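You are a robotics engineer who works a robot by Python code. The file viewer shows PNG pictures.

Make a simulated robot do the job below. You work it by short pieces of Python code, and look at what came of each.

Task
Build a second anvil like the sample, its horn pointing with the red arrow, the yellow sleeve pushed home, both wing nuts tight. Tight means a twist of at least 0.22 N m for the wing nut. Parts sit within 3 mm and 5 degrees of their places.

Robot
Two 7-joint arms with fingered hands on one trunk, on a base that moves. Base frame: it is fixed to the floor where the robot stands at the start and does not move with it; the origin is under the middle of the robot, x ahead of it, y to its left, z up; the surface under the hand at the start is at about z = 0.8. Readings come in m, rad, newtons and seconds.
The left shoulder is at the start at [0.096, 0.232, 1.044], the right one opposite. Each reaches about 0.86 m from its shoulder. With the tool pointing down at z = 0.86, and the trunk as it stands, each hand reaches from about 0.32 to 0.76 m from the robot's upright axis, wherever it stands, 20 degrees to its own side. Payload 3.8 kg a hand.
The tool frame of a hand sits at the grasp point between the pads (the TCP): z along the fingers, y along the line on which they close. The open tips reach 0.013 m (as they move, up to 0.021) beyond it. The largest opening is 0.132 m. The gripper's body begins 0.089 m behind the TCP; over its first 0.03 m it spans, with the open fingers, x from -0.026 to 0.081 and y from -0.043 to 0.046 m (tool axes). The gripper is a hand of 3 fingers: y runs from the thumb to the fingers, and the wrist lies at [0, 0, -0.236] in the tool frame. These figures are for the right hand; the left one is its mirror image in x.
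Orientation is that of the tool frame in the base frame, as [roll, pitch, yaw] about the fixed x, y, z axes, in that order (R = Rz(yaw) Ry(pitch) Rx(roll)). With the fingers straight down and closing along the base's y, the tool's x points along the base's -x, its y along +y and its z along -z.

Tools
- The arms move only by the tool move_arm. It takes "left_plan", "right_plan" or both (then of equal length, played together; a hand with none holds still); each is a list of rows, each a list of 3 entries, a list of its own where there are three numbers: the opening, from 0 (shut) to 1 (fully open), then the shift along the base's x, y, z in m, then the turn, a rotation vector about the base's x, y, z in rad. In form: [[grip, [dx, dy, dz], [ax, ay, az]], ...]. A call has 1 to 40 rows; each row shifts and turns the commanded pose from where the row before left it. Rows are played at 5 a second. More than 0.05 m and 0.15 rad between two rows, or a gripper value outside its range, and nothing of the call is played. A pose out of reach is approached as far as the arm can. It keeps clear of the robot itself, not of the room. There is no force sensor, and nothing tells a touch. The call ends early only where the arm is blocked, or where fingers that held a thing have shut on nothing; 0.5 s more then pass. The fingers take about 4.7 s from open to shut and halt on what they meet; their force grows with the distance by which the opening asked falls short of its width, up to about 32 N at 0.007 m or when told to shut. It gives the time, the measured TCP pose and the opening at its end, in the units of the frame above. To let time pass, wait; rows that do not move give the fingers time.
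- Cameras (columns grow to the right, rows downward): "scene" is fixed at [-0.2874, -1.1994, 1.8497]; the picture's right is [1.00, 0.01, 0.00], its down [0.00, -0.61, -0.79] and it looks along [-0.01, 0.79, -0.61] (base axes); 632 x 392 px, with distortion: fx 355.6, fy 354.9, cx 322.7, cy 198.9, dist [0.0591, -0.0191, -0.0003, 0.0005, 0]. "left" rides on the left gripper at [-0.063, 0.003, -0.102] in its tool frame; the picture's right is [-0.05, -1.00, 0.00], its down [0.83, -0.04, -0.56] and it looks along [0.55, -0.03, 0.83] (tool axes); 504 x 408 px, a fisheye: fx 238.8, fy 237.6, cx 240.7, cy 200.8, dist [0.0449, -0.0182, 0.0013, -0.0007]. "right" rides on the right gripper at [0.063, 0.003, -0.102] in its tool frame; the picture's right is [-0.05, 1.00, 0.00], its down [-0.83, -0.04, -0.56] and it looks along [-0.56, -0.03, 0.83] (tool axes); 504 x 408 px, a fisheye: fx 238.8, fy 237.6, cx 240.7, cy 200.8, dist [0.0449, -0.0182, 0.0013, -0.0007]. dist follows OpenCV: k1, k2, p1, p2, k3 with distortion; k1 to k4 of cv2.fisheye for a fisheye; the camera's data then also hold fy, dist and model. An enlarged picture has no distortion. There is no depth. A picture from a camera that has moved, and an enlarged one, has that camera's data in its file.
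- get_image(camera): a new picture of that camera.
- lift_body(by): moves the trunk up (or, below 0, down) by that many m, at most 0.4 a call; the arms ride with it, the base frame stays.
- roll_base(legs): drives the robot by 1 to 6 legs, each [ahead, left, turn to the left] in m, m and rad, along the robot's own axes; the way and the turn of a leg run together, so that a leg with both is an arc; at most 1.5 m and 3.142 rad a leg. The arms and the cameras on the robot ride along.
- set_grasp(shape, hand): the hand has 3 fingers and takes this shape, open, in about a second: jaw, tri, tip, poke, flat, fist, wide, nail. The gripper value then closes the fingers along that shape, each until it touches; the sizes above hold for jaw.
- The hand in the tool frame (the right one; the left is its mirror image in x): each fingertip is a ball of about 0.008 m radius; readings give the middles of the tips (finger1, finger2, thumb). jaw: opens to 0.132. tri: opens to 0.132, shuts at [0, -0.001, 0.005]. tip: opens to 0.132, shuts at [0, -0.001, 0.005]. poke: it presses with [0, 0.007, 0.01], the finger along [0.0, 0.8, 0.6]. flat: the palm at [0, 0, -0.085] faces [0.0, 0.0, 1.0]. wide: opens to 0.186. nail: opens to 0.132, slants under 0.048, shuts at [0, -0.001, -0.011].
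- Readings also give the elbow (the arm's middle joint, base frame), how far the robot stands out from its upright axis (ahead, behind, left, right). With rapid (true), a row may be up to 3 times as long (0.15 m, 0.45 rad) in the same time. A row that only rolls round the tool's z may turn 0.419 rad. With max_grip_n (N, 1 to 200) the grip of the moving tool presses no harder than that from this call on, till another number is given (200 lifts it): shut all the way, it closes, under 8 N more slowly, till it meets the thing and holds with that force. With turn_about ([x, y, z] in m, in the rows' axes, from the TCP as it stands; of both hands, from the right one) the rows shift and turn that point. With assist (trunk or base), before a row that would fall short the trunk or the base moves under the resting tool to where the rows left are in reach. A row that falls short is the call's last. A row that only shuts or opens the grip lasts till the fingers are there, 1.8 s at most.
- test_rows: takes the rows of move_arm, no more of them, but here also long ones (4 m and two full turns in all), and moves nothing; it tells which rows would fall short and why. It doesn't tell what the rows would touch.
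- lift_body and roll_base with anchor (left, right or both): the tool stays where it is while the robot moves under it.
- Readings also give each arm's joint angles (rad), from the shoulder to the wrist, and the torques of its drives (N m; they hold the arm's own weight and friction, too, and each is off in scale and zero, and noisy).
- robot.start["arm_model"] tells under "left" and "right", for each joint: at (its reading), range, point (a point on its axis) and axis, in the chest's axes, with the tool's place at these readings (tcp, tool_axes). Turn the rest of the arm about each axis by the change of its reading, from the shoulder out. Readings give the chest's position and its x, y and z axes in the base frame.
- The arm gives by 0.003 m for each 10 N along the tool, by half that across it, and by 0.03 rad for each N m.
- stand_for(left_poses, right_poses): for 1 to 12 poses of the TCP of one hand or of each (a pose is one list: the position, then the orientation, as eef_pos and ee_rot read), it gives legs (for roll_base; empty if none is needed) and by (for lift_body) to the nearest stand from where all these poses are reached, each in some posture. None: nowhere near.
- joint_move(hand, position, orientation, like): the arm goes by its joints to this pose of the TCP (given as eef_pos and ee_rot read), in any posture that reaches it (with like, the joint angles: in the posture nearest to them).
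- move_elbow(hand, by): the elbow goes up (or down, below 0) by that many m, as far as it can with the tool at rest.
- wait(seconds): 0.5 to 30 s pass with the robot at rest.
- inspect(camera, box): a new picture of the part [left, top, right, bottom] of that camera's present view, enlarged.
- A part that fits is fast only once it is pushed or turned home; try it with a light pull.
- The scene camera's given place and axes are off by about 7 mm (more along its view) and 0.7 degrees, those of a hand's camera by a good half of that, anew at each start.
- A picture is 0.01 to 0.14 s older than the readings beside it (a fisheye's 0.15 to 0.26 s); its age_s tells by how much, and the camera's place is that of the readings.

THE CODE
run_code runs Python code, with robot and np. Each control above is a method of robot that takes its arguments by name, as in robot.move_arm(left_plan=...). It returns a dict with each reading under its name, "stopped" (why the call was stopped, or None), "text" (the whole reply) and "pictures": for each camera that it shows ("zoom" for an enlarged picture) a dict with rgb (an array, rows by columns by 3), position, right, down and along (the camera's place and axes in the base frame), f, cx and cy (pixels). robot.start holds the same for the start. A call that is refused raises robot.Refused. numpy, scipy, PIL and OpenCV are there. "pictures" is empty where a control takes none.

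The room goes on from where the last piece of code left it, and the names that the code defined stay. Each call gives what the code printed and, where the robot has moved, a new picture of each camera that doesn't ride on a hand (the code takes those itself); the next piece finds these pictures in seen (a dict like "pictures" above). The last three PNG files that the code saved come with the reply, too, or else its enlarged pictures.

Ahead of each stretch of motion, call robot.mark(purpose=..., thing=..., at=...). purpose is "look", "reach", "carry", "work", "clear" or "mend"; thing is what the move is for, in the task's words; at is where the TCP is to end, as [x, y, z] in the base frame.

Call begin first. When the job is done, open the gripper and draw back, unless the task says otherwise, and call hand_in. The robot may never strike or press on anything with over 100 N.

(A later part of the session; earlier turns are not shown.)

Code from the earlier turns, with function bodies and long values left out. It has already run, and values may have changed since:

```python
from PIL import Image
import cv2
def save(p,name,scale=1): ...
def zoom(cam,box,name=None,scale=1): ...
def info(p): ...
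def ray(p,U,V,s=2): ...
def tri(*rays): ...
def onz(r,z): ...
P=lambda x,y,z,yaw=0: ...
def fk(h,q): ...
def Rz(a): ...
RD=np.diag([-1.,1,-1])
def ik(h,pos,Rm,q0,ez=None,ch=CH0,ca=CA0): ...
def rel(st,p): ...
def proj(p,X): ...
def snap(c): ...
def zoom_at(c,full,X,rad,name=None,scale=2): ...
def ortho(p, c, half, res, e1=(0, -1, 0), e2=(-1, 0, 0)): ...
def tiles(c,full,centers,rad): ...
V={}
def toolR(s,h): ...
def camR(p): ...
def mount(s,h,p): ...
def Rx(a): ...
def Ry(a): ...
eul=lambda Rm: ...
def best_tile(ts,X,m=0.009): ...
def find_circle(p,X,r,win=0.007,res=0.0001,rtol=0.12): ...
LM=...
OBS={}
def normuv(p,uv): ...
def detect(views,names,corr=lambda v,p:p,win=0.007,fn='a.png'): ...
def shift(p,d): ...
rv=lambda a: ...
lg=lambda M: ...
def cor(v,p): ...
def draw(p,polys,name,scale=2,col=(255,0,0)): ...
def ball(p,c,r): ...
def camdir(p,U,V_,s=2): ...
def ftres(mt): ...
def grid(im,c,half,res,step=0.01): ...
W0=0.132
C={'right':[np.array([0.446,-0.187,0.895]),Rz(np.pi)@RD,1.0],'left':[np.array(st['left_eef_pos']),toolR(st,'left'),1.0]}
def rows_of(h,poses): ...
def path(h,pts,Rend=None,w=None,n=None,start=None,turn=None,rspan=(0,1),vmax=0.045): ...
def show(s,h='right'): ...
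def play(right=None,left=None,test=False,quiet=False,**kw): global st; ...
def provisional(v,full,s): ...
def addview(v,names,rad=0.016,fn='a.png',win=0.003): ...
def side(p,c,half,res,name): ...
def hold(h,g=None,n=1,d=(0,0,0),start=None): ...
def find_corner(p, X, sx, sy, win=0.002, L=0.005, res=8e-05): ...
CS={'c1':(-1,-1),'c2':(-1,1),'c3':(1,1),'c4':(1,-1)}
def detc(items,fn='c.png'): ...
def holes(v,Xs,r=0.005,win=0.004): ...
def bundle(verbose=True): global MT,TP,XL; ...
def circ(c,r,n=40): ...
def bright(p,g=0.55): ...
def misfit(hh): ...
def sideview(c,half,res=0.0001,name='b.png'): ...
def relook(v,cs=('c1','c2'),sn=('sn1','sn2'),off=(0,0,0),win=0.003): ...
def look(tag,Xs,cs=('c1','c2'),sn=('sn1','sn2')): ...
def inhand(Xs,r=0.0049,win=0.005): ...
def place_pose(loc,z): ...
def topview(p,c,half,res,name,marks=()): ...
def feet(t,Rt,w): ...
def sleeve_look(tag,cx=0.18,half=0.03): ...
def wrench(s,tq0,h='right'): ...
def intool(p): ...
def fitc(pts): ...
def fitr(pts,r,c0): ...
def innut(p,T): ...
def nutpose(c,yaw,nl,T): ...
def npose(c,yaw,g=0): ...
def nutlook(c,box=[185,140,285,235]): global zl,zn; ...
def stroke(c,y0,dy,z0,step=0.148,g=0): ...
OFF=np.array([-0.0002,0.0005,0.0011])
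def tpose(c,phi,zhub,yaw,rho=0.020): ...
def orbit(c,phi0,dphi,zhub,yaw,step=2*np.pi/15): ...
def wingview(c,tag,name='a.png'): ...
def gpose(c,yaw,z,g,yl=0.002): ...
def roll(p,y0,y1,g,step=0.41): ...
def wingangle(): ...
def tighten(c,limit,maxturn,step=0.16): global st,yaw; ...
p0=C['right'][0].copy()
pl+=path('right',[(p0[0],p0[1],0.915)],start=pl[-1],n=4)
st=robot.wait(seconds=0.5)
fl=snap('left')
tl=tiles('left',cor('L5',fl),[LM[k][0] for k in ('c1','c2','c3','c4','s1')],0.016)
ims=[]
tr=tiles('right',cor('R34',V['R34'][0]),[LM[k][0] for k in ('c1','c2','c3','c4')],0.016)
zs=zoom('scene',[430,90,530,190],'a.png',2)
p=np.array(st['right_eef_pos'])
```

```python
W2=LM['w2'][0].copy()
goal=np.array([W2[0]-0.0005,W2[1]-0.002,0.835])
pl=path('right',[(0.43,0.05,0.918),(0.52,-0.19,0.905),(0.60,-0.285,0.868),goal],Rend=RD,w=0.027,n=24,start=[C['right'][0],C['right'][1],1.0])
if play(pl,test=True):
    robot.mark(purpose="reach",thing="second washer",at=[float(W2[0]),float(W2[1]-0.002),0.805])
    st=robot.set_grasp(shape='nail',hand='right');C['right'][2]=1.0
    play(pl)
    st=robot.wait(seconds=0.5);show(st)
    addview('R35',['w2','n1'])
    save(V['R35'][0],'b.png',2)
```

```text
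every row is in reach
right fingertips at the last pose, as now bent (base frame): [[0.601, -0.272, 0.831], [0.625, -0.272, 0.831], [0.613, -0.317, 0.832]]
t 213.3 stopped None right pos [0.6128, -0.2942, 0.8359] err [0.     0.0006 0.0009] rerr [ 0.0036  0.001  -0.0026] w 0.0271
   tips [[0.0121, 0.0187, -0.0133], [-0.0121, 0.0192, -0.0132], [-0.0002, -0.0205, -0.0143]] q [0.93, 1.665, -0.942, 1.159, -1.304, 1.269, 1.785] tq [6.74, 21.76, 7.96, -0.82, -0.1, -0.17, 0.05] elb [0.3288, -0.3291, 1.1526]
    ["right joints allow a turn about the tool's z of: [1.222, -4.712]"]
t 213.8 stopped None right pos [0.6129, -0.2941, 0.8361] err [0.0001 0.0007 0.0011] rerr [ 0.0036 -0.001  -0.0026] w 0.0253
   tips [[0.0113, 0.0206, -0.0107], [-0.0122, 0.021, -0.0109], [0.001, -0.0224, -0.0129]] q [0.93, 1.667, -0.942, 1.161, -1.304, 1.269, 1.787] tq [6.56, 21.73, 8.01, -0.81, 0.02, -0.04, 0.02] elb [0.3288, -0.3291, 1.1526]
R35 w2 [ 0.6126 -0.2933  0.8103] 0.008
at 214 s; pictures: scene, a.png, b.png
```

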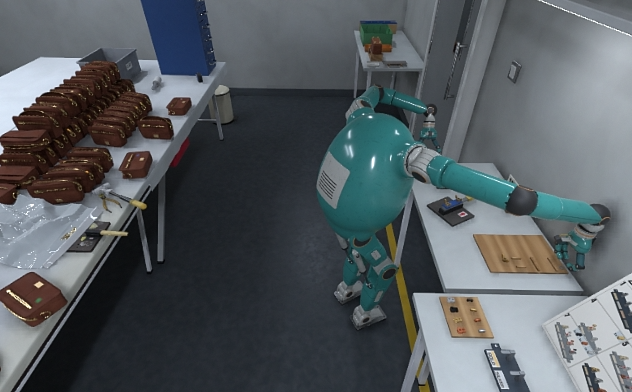

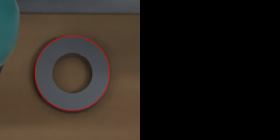

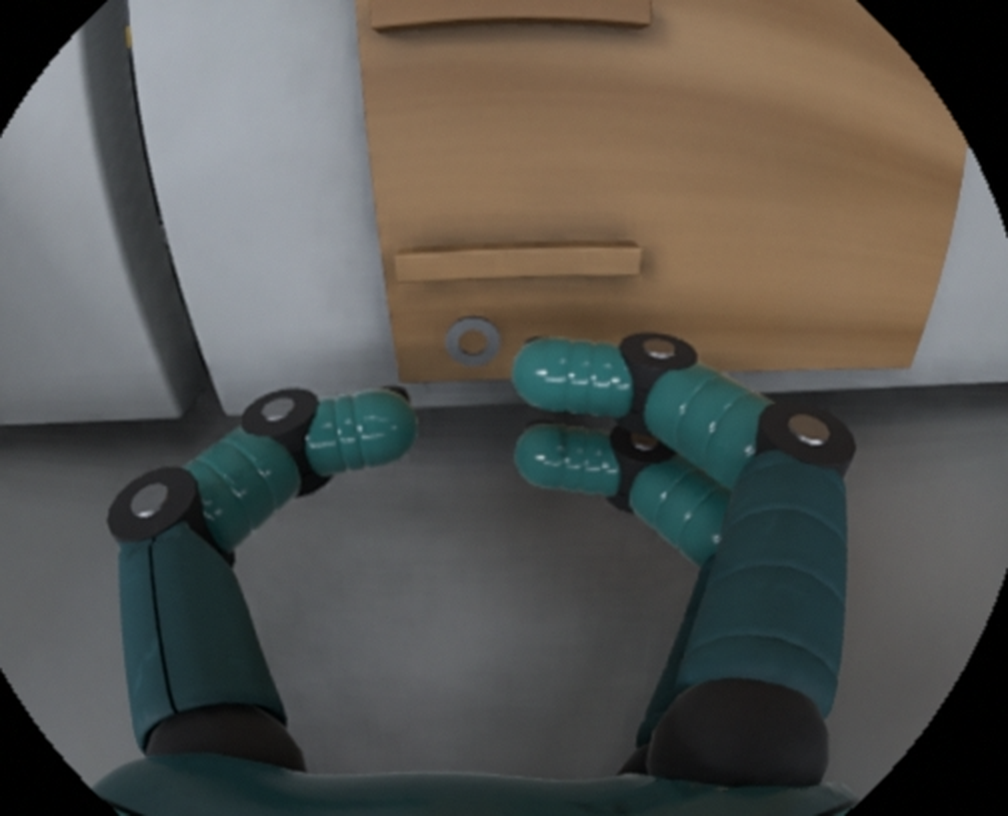

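```python
OBS.pop(('R35','w2'),None)
t,Rt=TP['R35'];print(t,t-C['right'][0],lg(Rt@RD.T))
full=cor('R35',V['R35'][0])
z=cor('R35',zoom_at('right',full,(0.607,-0.29,0.811),0.04))
topview(bright(z,0.8),(0.605,-0.29,0.8103),0.035,0.00008,'a.png')
topview(bright(z,0.8),(0.605,-0.29,0.8163),0.035,0.00008,'b.png')
p=best_tile([cor('R35',t_) for t_ in V['R35'][1]],W2)
Xc,rr,uv,dbg=find_circle(p,W2,0.008,0.003);print(Xc,rr,Rt.T@(Xc-t))
Xi,ri,uv,dbg=find_circle(p,Xc,0.0042,0.001);print(Xi,ri)
st=robot.wait(seconds=0.5);show(st)
```

```text
[ 0.6129 -0.2941  0.836 ] [0.0001 0.0007 0.001 ] [ 0.0028  0.0002 -0.0011]
[ 0.6126 -0.2933  0.8103] 0.007999093226100824 [0.0003 0.0008 0.0257]
[ 0.6126 -0.2933  0.8103] 0.00431861894462149
t 214.3 stopped None right pos [0.6128, -0.2942, 0.8362] err [0.     0.0006 0.0012] rerr [ 0.0036 -0.001  -0.0026] w 0.0258
   tips [[0.0113, 0.0206, -0.0107], [-0.0115, 0.0226, -0.0113], [0.0005, -0.0228, -0.0118]] q [0.93, 1.667, -0.942, 1.161, -1.304, 1.269, 1.787] tq [6.63, 21.33, 8.17, -0.93, 0.0, -0.03, 0.0] elb [0.3288, -0.3291, 1.1526]
at 214 s; pictures: scene, a.png, b.png
```

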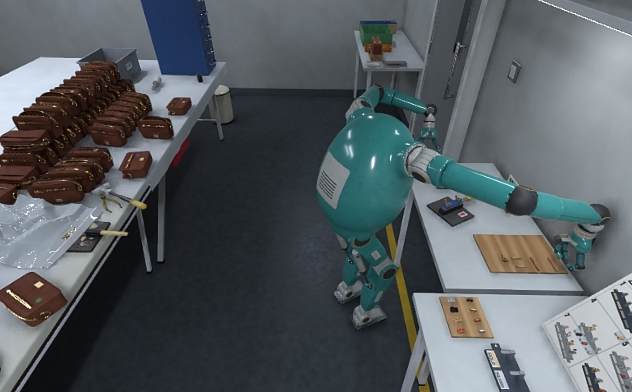

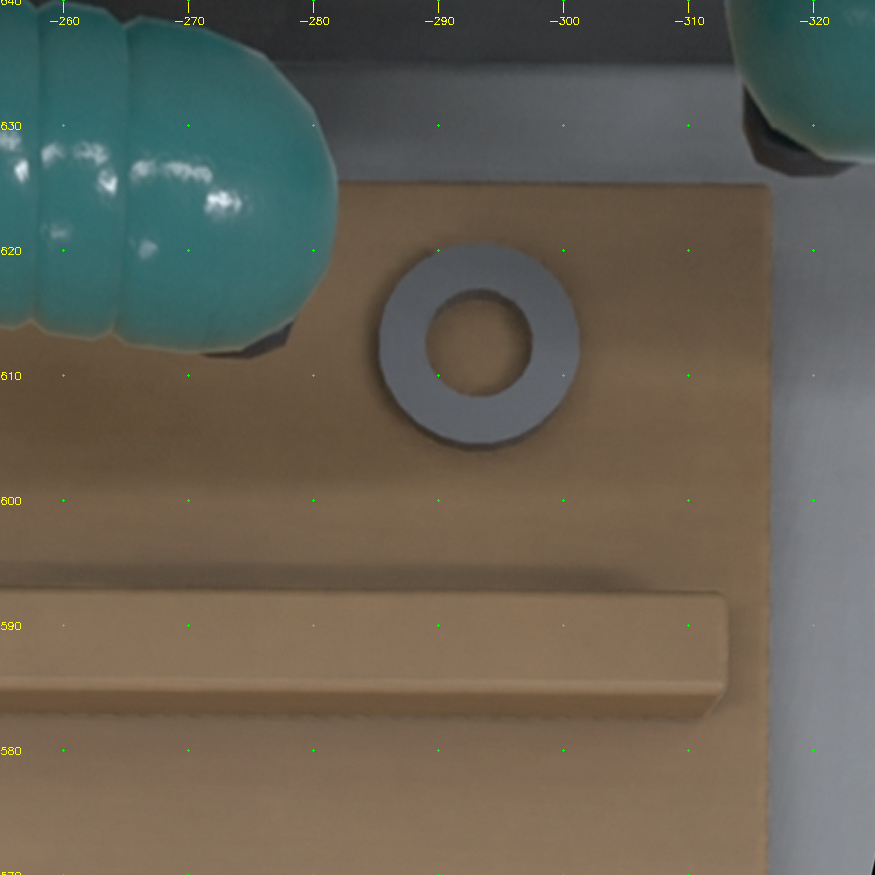

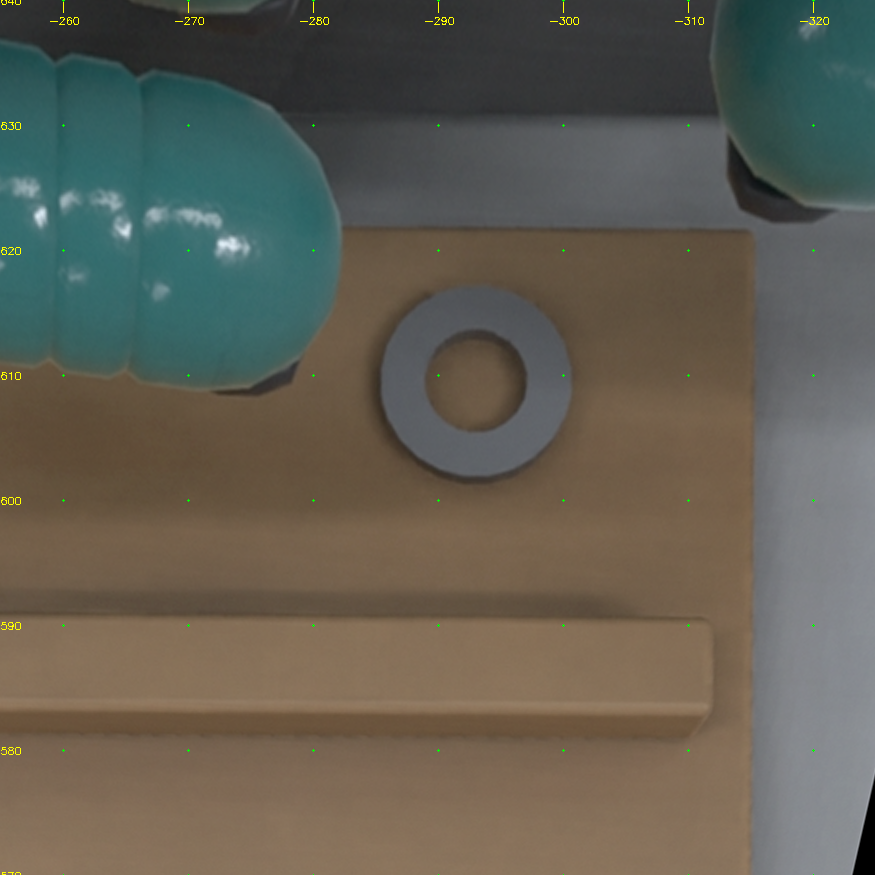

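```python
p0=C['right'][0].copy();g=np.array([p0[0]-0.0001,p0[1]-0.001,0.8032])
pl=path('right',[g+[0,0,0.006]],n=4)
pl+=hold('right',None,3,(0,0,-0.006),start=pl[-1])
tq0=np.array(st['right_joint torques'])
play(pl)
st=robot.wait(seconds=0.5);show(st);print(wrench(st,tq0))
addview('R36',['w2']);OBS.pop(('R36','w2'),None)
z=zoom('right',[175,140,305,245]);save(bright(z,0.8),'b.png',2)
t,Rt=TP['R36'];print(t)
```

```text
t 215.8 stopped None right pos [0.6136, -0.2946, 0.805] err [0.0009 0.0012 0.0018] rerr [ 0.0036 -0.001  -0.0026] w 0.0259
   tips [[0.0113, 0.0206, -0.0107], [-0.0115, 0.0226, -0.0113], [0.0005, -0.0228, -0.0118]] q [0.901, 1.616, -0.956, 1.127, -1.316, 1.218, 1.777] tq [6.02, 19.87, 7.14, -1.11, -0.1, -0.23, -0.02] elb [0.3334, -0.3241, 1.1354]
    ["right joints allow a turn about the tool's z of: [1.222, -4.712]"]
t 216.3 stopped None right pos [0.6136, -0.2946, 0.8049] err [0.0009 0.0012 0.0017] rerr [ 0.0036 -0.001  -0.0026] w 0.0259
   tips [[0.0113, 0.0206, -0.0107], [-0.0115, 0.0226, -0.0113], [0.0005, -0.0228, -0.0118]] q [0.901, 1.616, -0.956, 1.127, -1.314, 1.216, 1.777] tq [6.41, 21.0, 6.88, -0.84, -0.03, 0.04, 0.01] elb [0.3334, -0.3241, 1.1354]
[-0.3008 -0.2944 -1.704 ]
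R36 w2 [ 0.6127 -0.293   0.8103] 0.00798
[ 0.6135 -0.2944  0.8048]
at 216 s; pictures: scene, a.png, b.png
```

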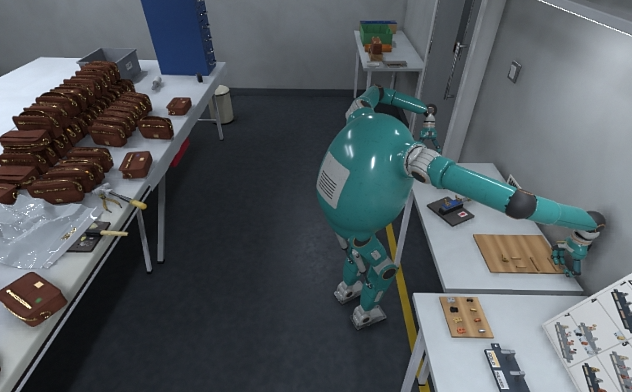

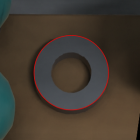

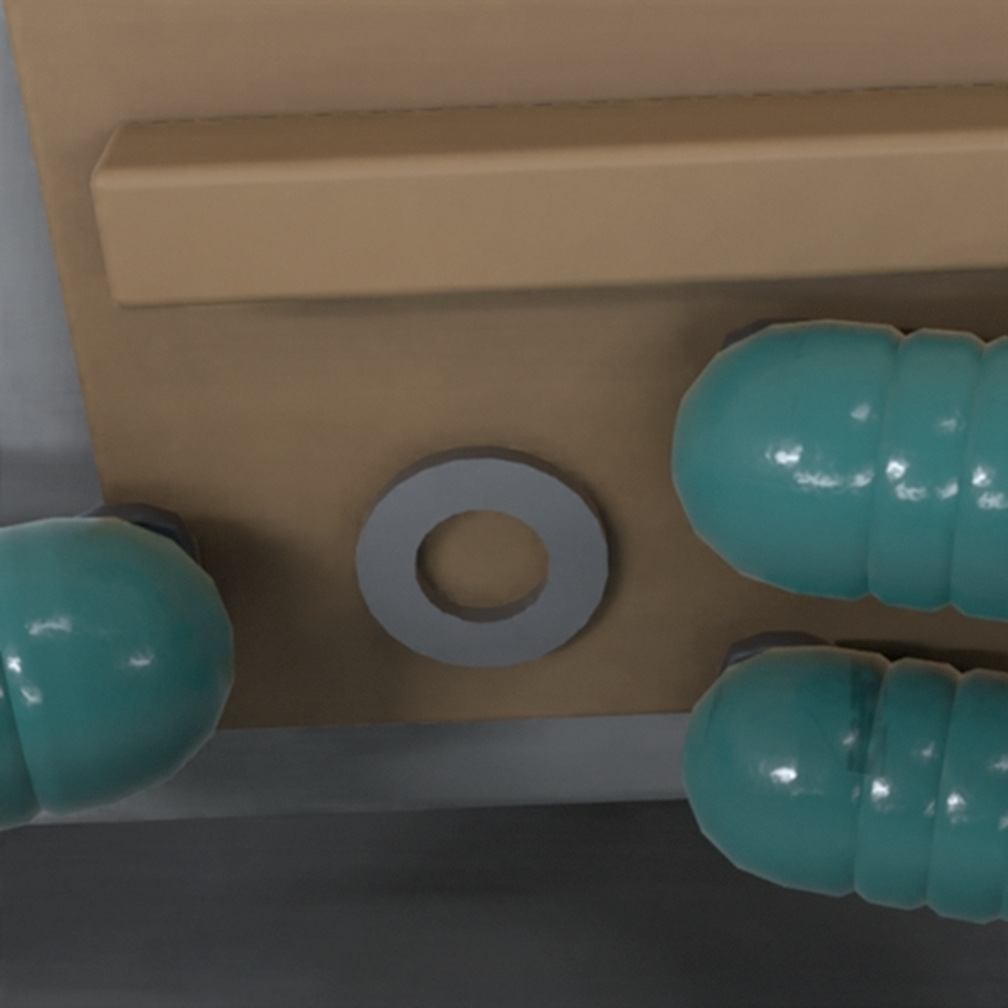

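```python
pl=hold('right',None,1,(-0.0006,0,-0.0005))
pl+=hold('right',0,1,start=pl[-1])
play(pl,max_grip_n=5)
st=robot.wait(seconds=0.5);show(st);print(wrench(st,tq0))
z=zoom('right',[175,140,305,245]);save(bright(z,0.8),'b.png',2)
```

```text
t 218.4 stopped None right pos [0.6126, -0.2941, 0.8048] err [0.0005 0.0017 0.0021] rerr [ 0.0036 -0.001  -0.0026] w 0.0039
   tips [[0.0107, 0.0082, -0.0106], [-0.0124, 0.0093, -0.0102], [0.0, -0.0139, -0.0117]] q [0.897, 1.621, -0.956, 1.134, -1.314, 1.215, 1.78] tq [5.89, 19.79, 6.82, -0.77, 0.01, -0.04, 0.01] elb [0.3302, -0.3243, 1.1403]
    ["right joints allow a turn about the tool's z of: [1.222, -4.712]"]
t 218.9 stopped None right pos [0.6126, -0.2941, 0.8049] err [0.0005 0.0017 0.0022] rerr [ 0.0036 -0.001  -0.0026] w 0.0036
   tips [[0.0107, 0.0082, -0.0106], [-0.012, 0.0076, -0.0112], [0.0, -0.0139, -0.0117]] q [0.897, 1.621, -0.955, 1.134, -1.312, 1.215, 1.78] tq [5.92, 19.6, 6.72, -0.71, 0.0, -0.06, -0.01] elb [0.3302, -0.3243, 1.1403]
[ 0.1411 -0.0126 -4.0182]
at 219 s; pictures: scene, b.png
```

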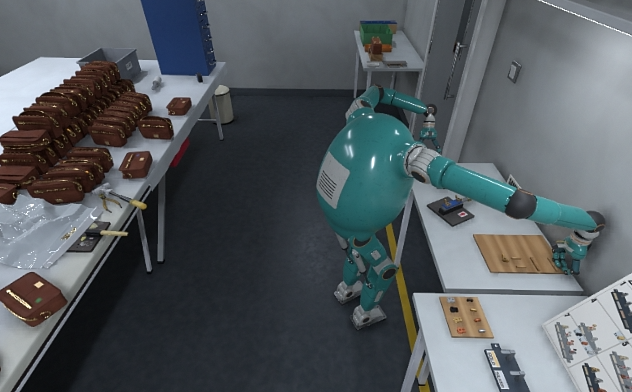

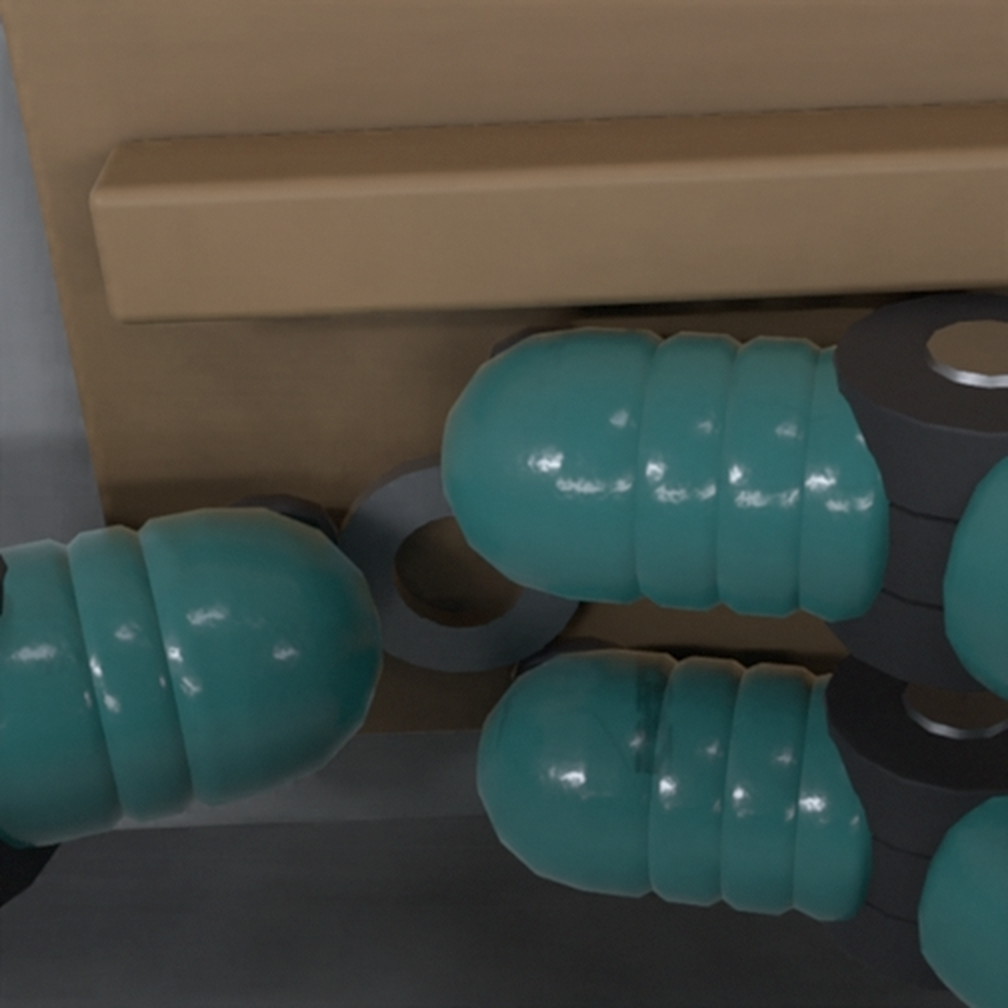

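```python
S1=np.array([0.3139,0.2848,0.8625])
robot.mark(purpose="carry",thing="second washer",at=[0.3139,0.2848,0.8515])
pl=hold('right',None,2,(0,0,0.006))
pl+=hold('right',None,3,(0,0,0.022),start=pl[-1])
play(pl)
st=robot.wait(seconds=0.5);show(st)
zw=zoom('right',[175,140,305,245]);save(bright(zw,0.8),'b.png',2)
```

```text
t 220.4 stopped None right pos [0.6122, -0.2935, 0.8319] err [0.0001 0.0023 0.0012] rerr [ 0.0036 -0.001  -0.0026] w 0.0032
   tips [[0.0116, 0.0074, -0.0093], [-0.0129, 0.0087, -0.0102], [0.0004, -0.013, -0.0116]] q [0.92, 1.662, -0.939, 1.159, -1.306, 1.262, 1.785] tq [7.0, 20.43, 8.08, -1.24, -0.07, 0.01, -0.03] elb [0.3284, -0.3273, 1.1523]
    ["right joints allow a turn about the tool's z of: [1.222, -4.712]"]
t 220.9 stopped None right pos [0.6124, -0.2935, 0.8318] err [0.0003 0.0023 0.0011] rerr [ 0.0036 -0.001  -0.0026] w 0.0032
   tips [[0.0116, 0.0074, -0.0093], [-0.0129, 0.0087, -0.0102], [0.0004, -0.013, -0.0116]] q [0.92, 1.662, -0.939, 1.159, -1.306, 1.262, 1.785] tq [6.66, 20.45, 7.94, -0.95, 0.01, -0.06, 0.01] elb [0.3313, -0.3284, 1.1543]
at 221 s; pictures: scene, b.png
```

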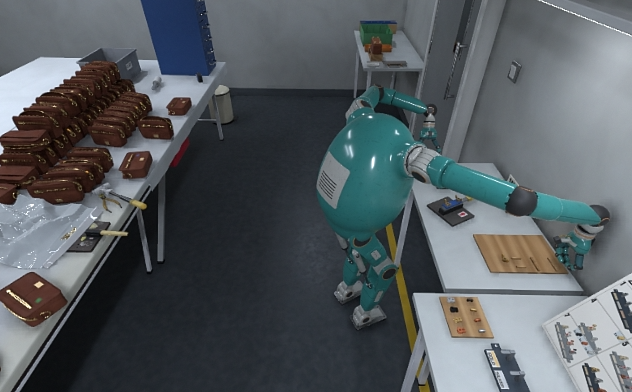

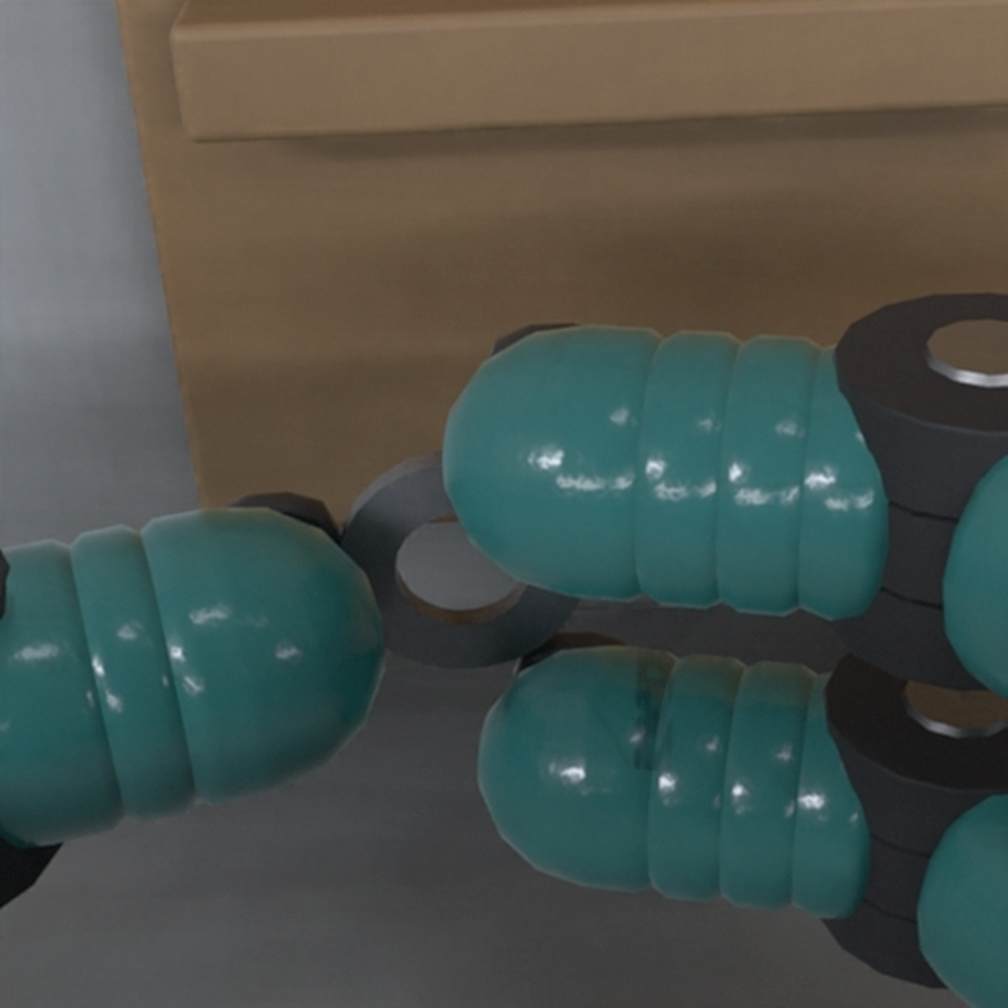

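```python
q=intool(zw)
for zt in (-0.004,-0.005,-0.006):
    a=fitc([onz(ray(q,*u),zt) for u in [(396,570),(460,624),(420,612),(500,613),(526,585),(430,521)]])
    b=fitc([onz(ray(q,*u),zt) for u in [(341,550),(465,667),(385,645),(575,610),(400,478)]])
    print(zt,a,b)
wt=np.array([0.0001,0.0002,-0.005])
yw=np.radians(125);Rw=Rz(yw)@RD
hov=S1+[0,0,0.008]-Rw@wt-OFF;print(hov)
pl=path('right',[(0.59,-0.275,0.872),(0.50,-0.17,0.905),(0.40,0.06,0.915),(0.325,0.24,0.905),hov+[0,-0.003,0.014],hov],turn=yw,rspan=(0.28,0.85),n=34)
if play(pl,test=True):
    play(pl)
    st=robot.wait(seconds=0.5);show(st)
    zw=zoom('right',[175,140,305,245]);save(bright(zw,0.8),'b.png',2)
    zl=sideview((S1[0],0.285,0.865),(0.03,0.02),0.00005,'c.png')
```

```text
-0.004 (array([-0.0004, -0.    , -0.004 ]), np.float64(0.0042626617983450585)) (array([-0.0003,  0.0001, -0.004 ]), np.float64(0.007933439604849624))
-0.005 (array([ 0.0003,  0.    , -0.005 ]), np.float64(0.0042178392781914995)) (array([ 0.0003,  0.0001, -0.005 ]), np.float64(0.007850018305259837))
-0.006 (array([ 0.001 ,  0.0001, -0.006 ]), np.float64(0.004173016762901322)) (array([ 0.001 ,  0.0002, -0.006 ]), np.float64(0.00776659702199052))
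[0.3142 0.2845 0.8644]
every row is in reach
right fingertips at the last pose, as now bent (base frame): [[0.315, 0.271, 0.875], [0.301, 0.29, 0.875], [0.326, 0.293, 0.877]]
t 228.0 stopped None right pos [0.3143, 0.2853, 0.8651] err [0.0001 0.0008 0.0007] rerr [ 0.0053 -0.0006 -0.0001] w 0.0032
   tips [[0.0116, 0.0074, -0.0093], [-0.0129, 0.0087, -0.0102], [0.0004, -0.013, -0.0116]] q [1.6, 0.588, -1.147, 1.806, -1.763, 1.669, 1.384] tq [12.82, 5.13, 9.5, 1.41, -0.09, -0.16, 0.05] elb [0.4119, 0.0017, 1.0778]
    ["right joints allow a turn about the tool's z of: [1.745, -4.363]"]
t 228.5 stopped None right pos [0.3142, 0.2852, 0.8654] err [-0.      0.0007  0.001 ] rerr [ 0.0053 -0.0006 -0.0001] w 0.0032
   tips [[0.0116, 0.0074, -0.0093], [-0.0129, 0.0087, -0.0102], [0.0004, -0.013, -0.0116]] q [1.6, 0.588, -1.145, 1.808, -1.763, 1.669, 1.384] tq [13.05, 5.66, 9.66, 1.36, 0.01, -0.01, 0.0] elb [0.4119, 0.0017, 1.0778]
at 229 s; pictures: scene, b.png, c.png
```

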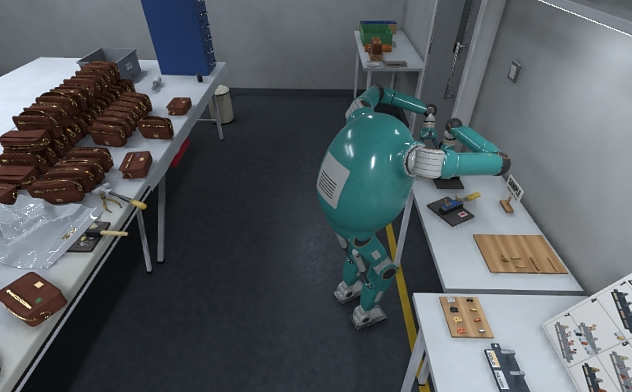

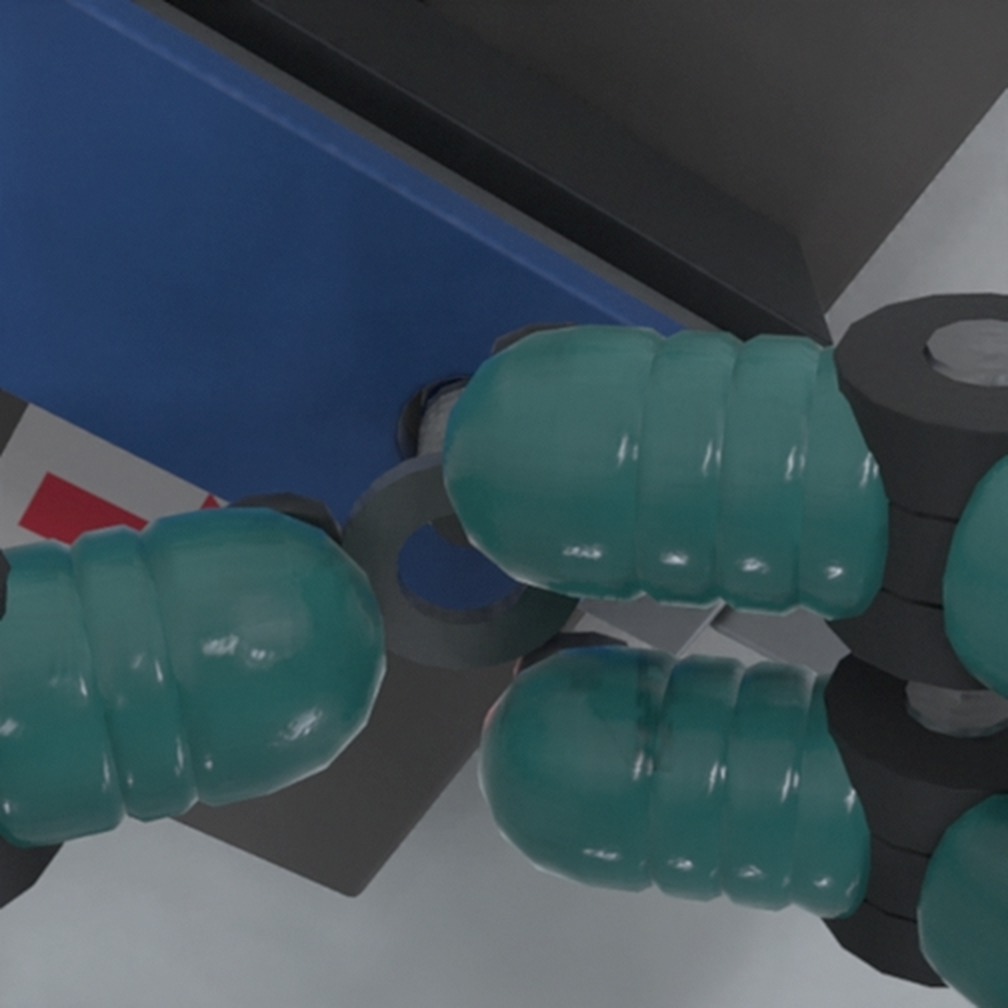

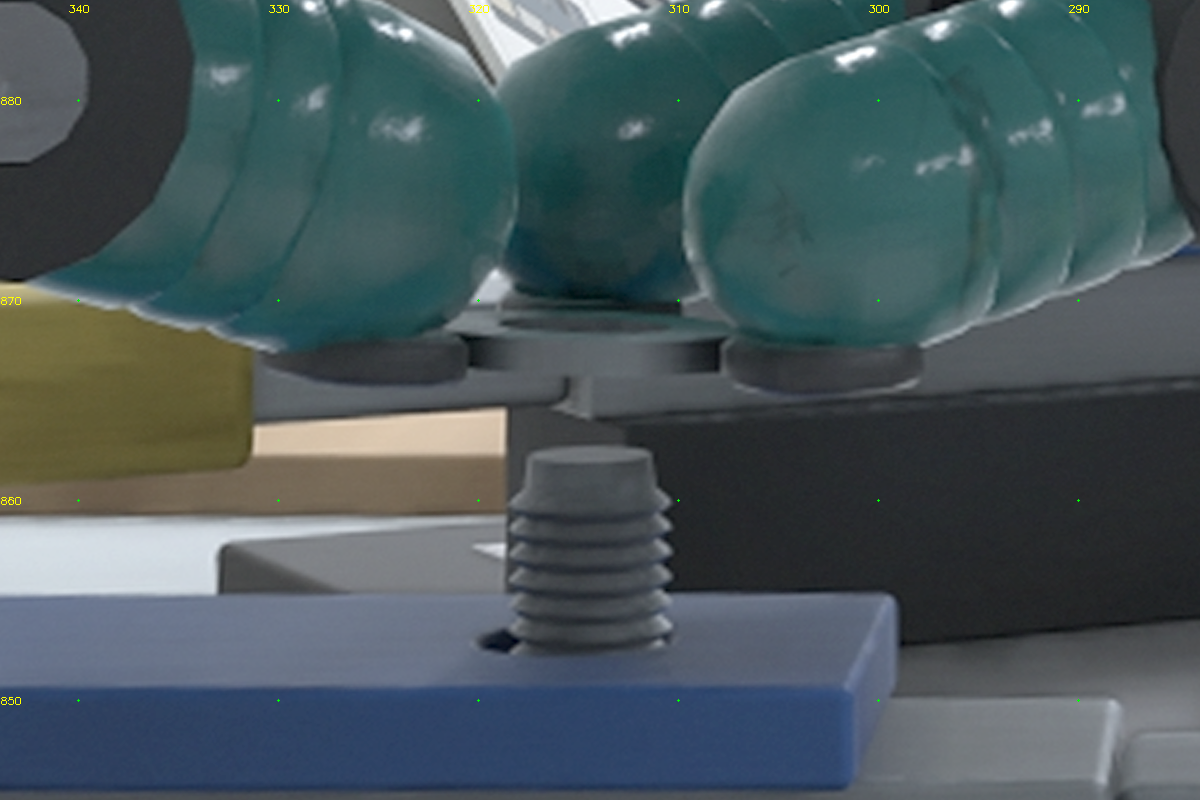

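```python
z2=zoom('right',[215,170,265,210]);save(bright(z2,0.55),'a.png',2)
q=intool(z2);print(z2['rgb'].shape)
im=bright(z2,0.55)['rgb'];im=cv2.resize(im,None,fx=2,fy=2,interpolation=cv2.INTER_CUBIC)
def circ(im,q,c,r,col,s=2):
    an=np.linspace(0,2*np.pi,40,endpoint=False);uv=(proj(q,np.array(c)+r*np.c_[np.cos(an),np.sin(an),0*an])+0.5)*s-0.5
    for u in uv: cv2.circle(im,(int(round(u[0])),int(round(u[1]))),1,col,-1)
wt=np.array([-0.0005,0.0,-0.0038])
circ(im,q,wt,0.0043,(255,0,0));circ(im,q,wt,0.008,(255,0,0))
circ(im,q,wt+[0,0,0.0067],0.0031,(255,255,0));circ(im,q,wt+[0,0,0.0157],0.004,(0,255,0))
Image.fromarray(im).save('b.png')
```

```text
(504, 504, 3)
at 229 s; pictures: a.png, b.png
```

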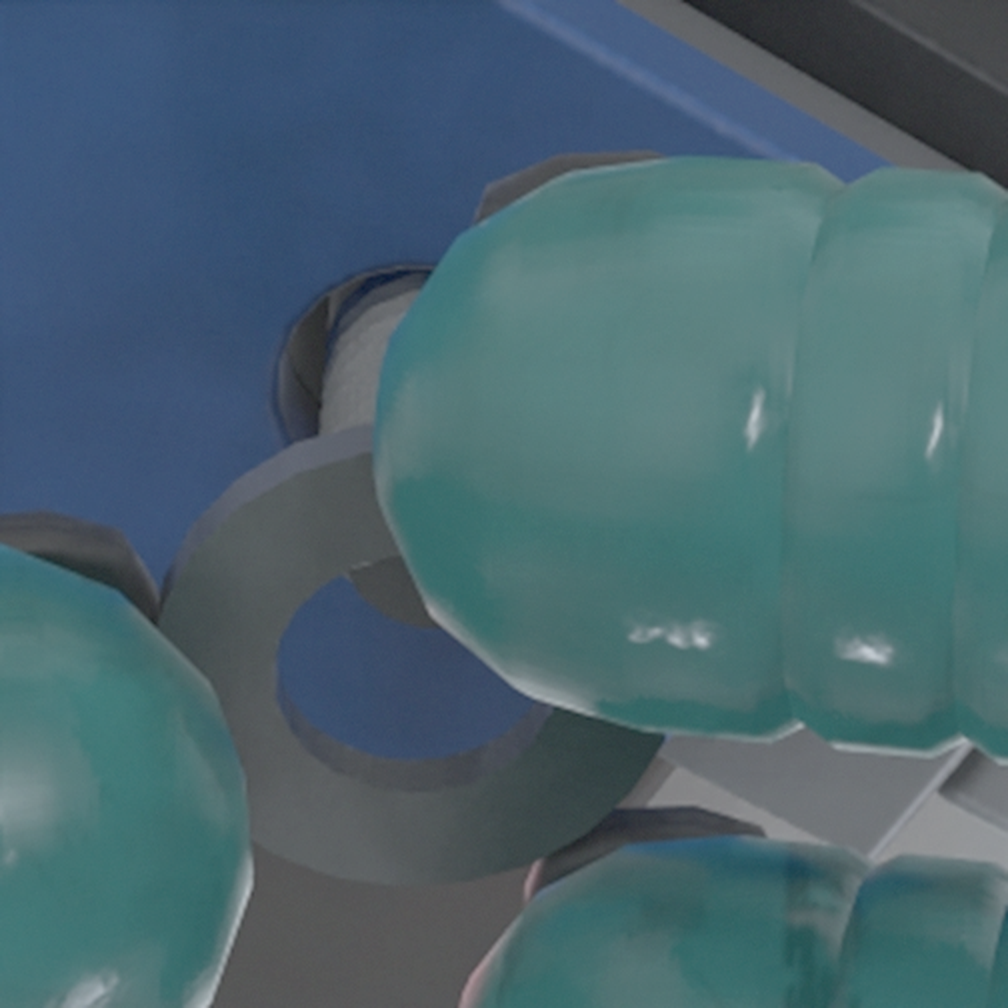

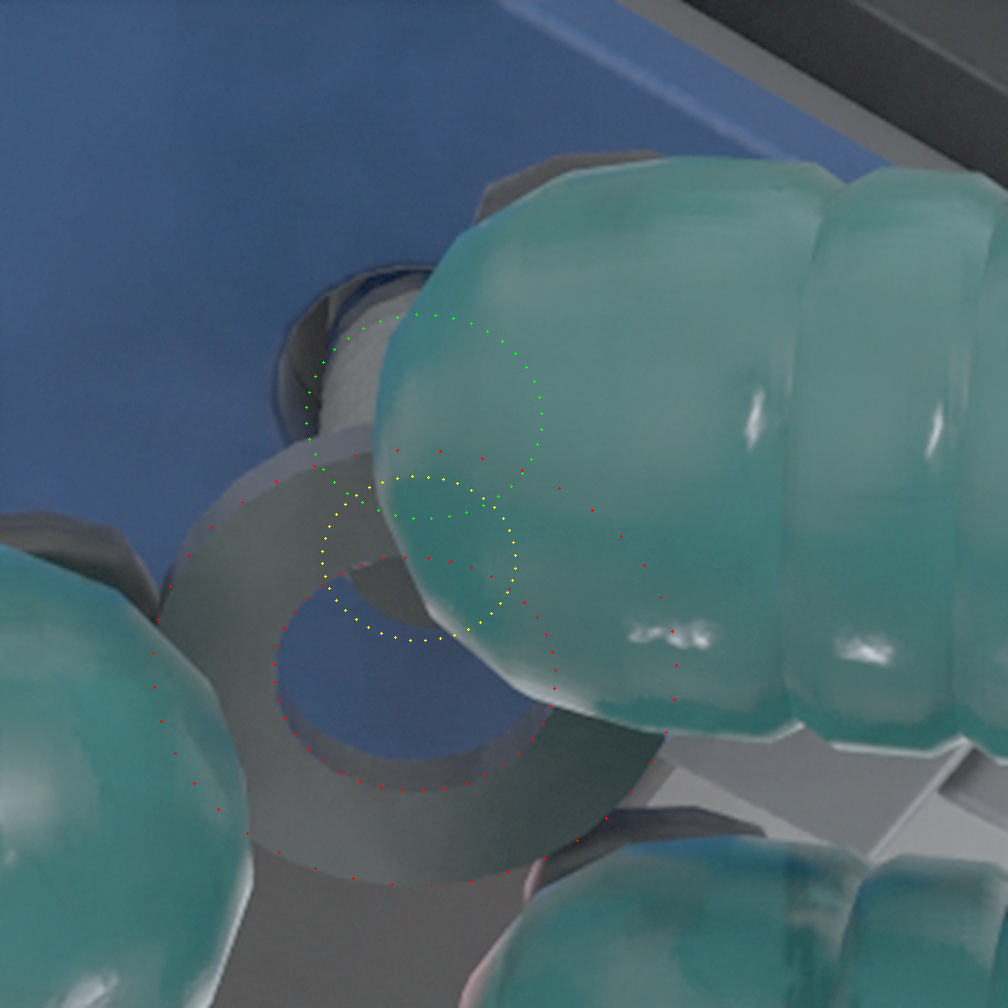

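```python
tq0=np.array(st['right_joint torques'])
pl=hold('right',None,2,(-0.0002,-0.0007,-0.003))
pl+=hold('right',None,3,(0,0,-0.0045),start=pl[-1])
play(pl)
st=robot.wait(seconds=0.5);print(wrench(st,tq0))
z2=zoom('right',[215,170,265,210]);save(bright(z2,0.55),'a.png',2)
zl=sideview((S1[0],0.285,0.865),(0.03,0.02),0.00005,'c.png')
```

```text
t 229.8 stopped None right pos [0.3147, 0.2844, 0.8581] err [0.0007 0.0006 0.0012] rerr [ 0.0053 -0.0006 -0.0001] w 0.0032
   tips [[0.0116, 0.0074, -0.0093], [-0.0129, 0.0087, -0.0102], [0.0004, -0.013, -0.0116]] q [1.59, 0.59, -1.154, 1.808, -1.775, 1.66, 1.382] tq [12.62, 4.8, 9.35, 1.15, -0.08, 0.05, 0.0] elb [0.4072, 0.0008, 1.0711]
    ["right joints allow a turn about the tool's z of: [1.745, -4.363]"]
[ 0.1717 -0.3361 -0.4377]
at 230 s; pictures: scene, a.png, c.png
```

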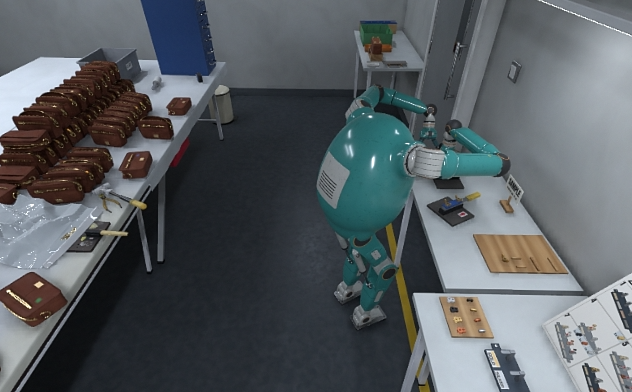

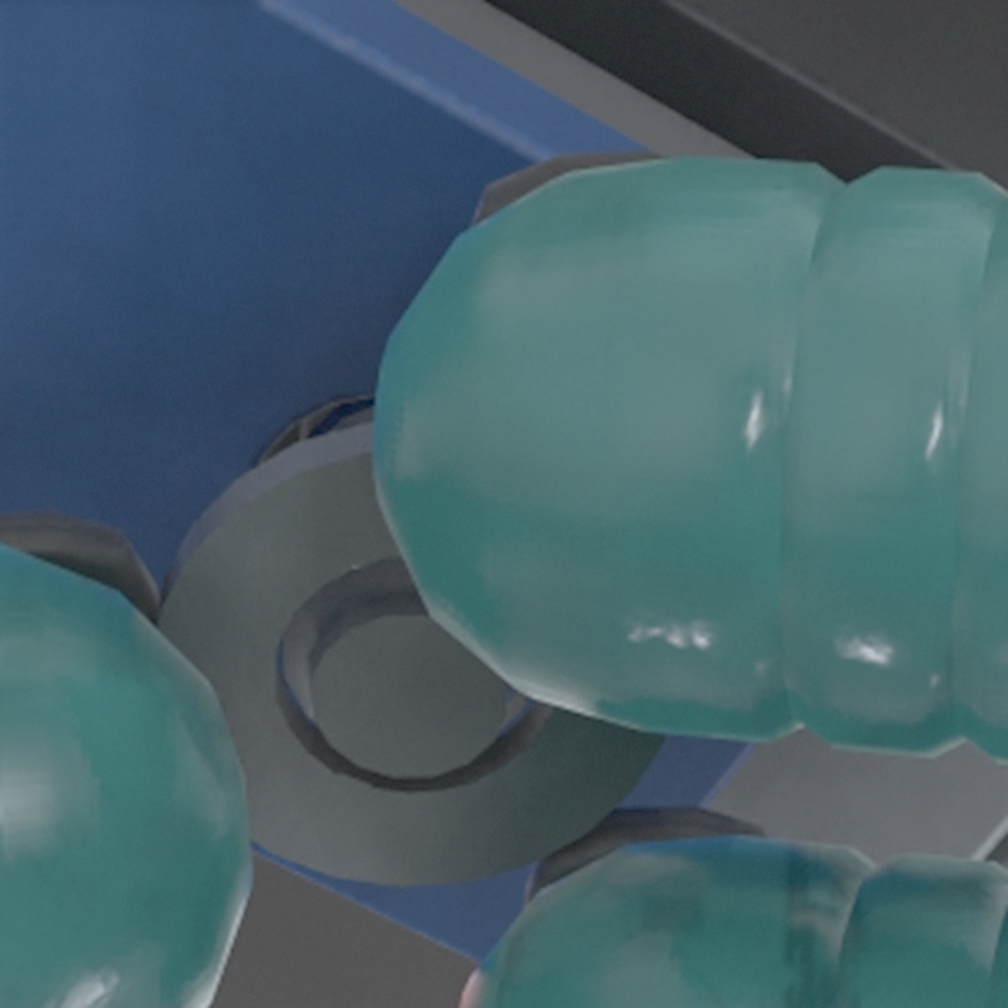

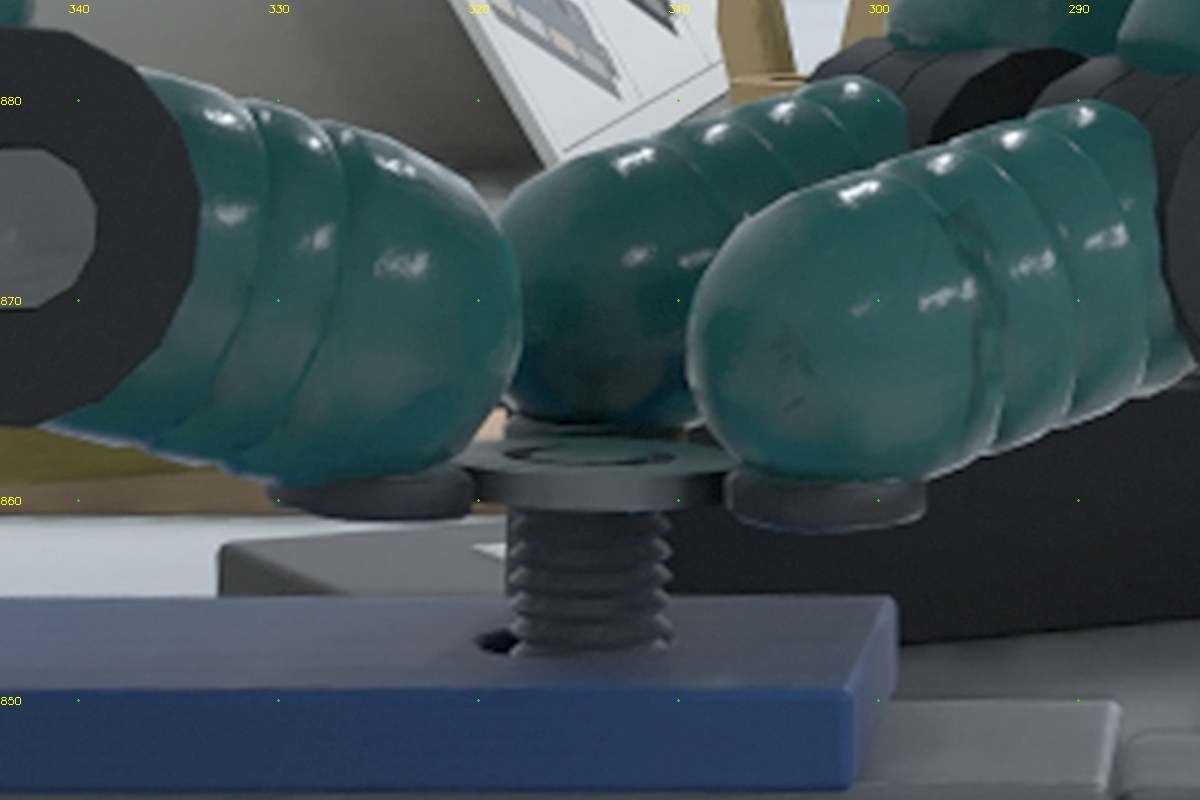

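```python
pl=hold('right',None,1,(-0.0001,0.0004,-0.0006))
pl+=hold('right',None,4,(0,0,-0.0058),start=pl[-1])
play(pl)
st=robot.wait(seconds=0.5);print(wrench(st,tq0))
z2=zoom('right',[215,170,265,210]);save(bright(z2,0.55),'a.png',2)
zl=sideview((S1[0],0.285,0.865),(0.03,0.02),0.00005,'c.png')
```

```text
t 231.5 stopped None right pos [0.3152, 0.2847, 0.8494] err [ 0.0013  0.0005 -0.0011] rerr [ 0.0053 -0.0006 -0.0001] w 0.0032
   tips [[0.0116, 0.0074, -0.0093], [-0.0129, 0.0087, -0.0102], [0.0004, -0.013, -0.0116]] q [1.58, 0.585, -1.162, 1.801, -1.789, 1.649, 1.379] tq [12.85, 4.33, 9.46, 1.25, -0.07, -0.09, 0.0] elb [0.4071, -0.0011, 1.0706]
    ["right joints allow a turn about the tool's z of: [1.745, -4.363]"]
[-0.2101  0.2114 -0.4377]
at 232 s; pictures: scene, a.png, c.png
```

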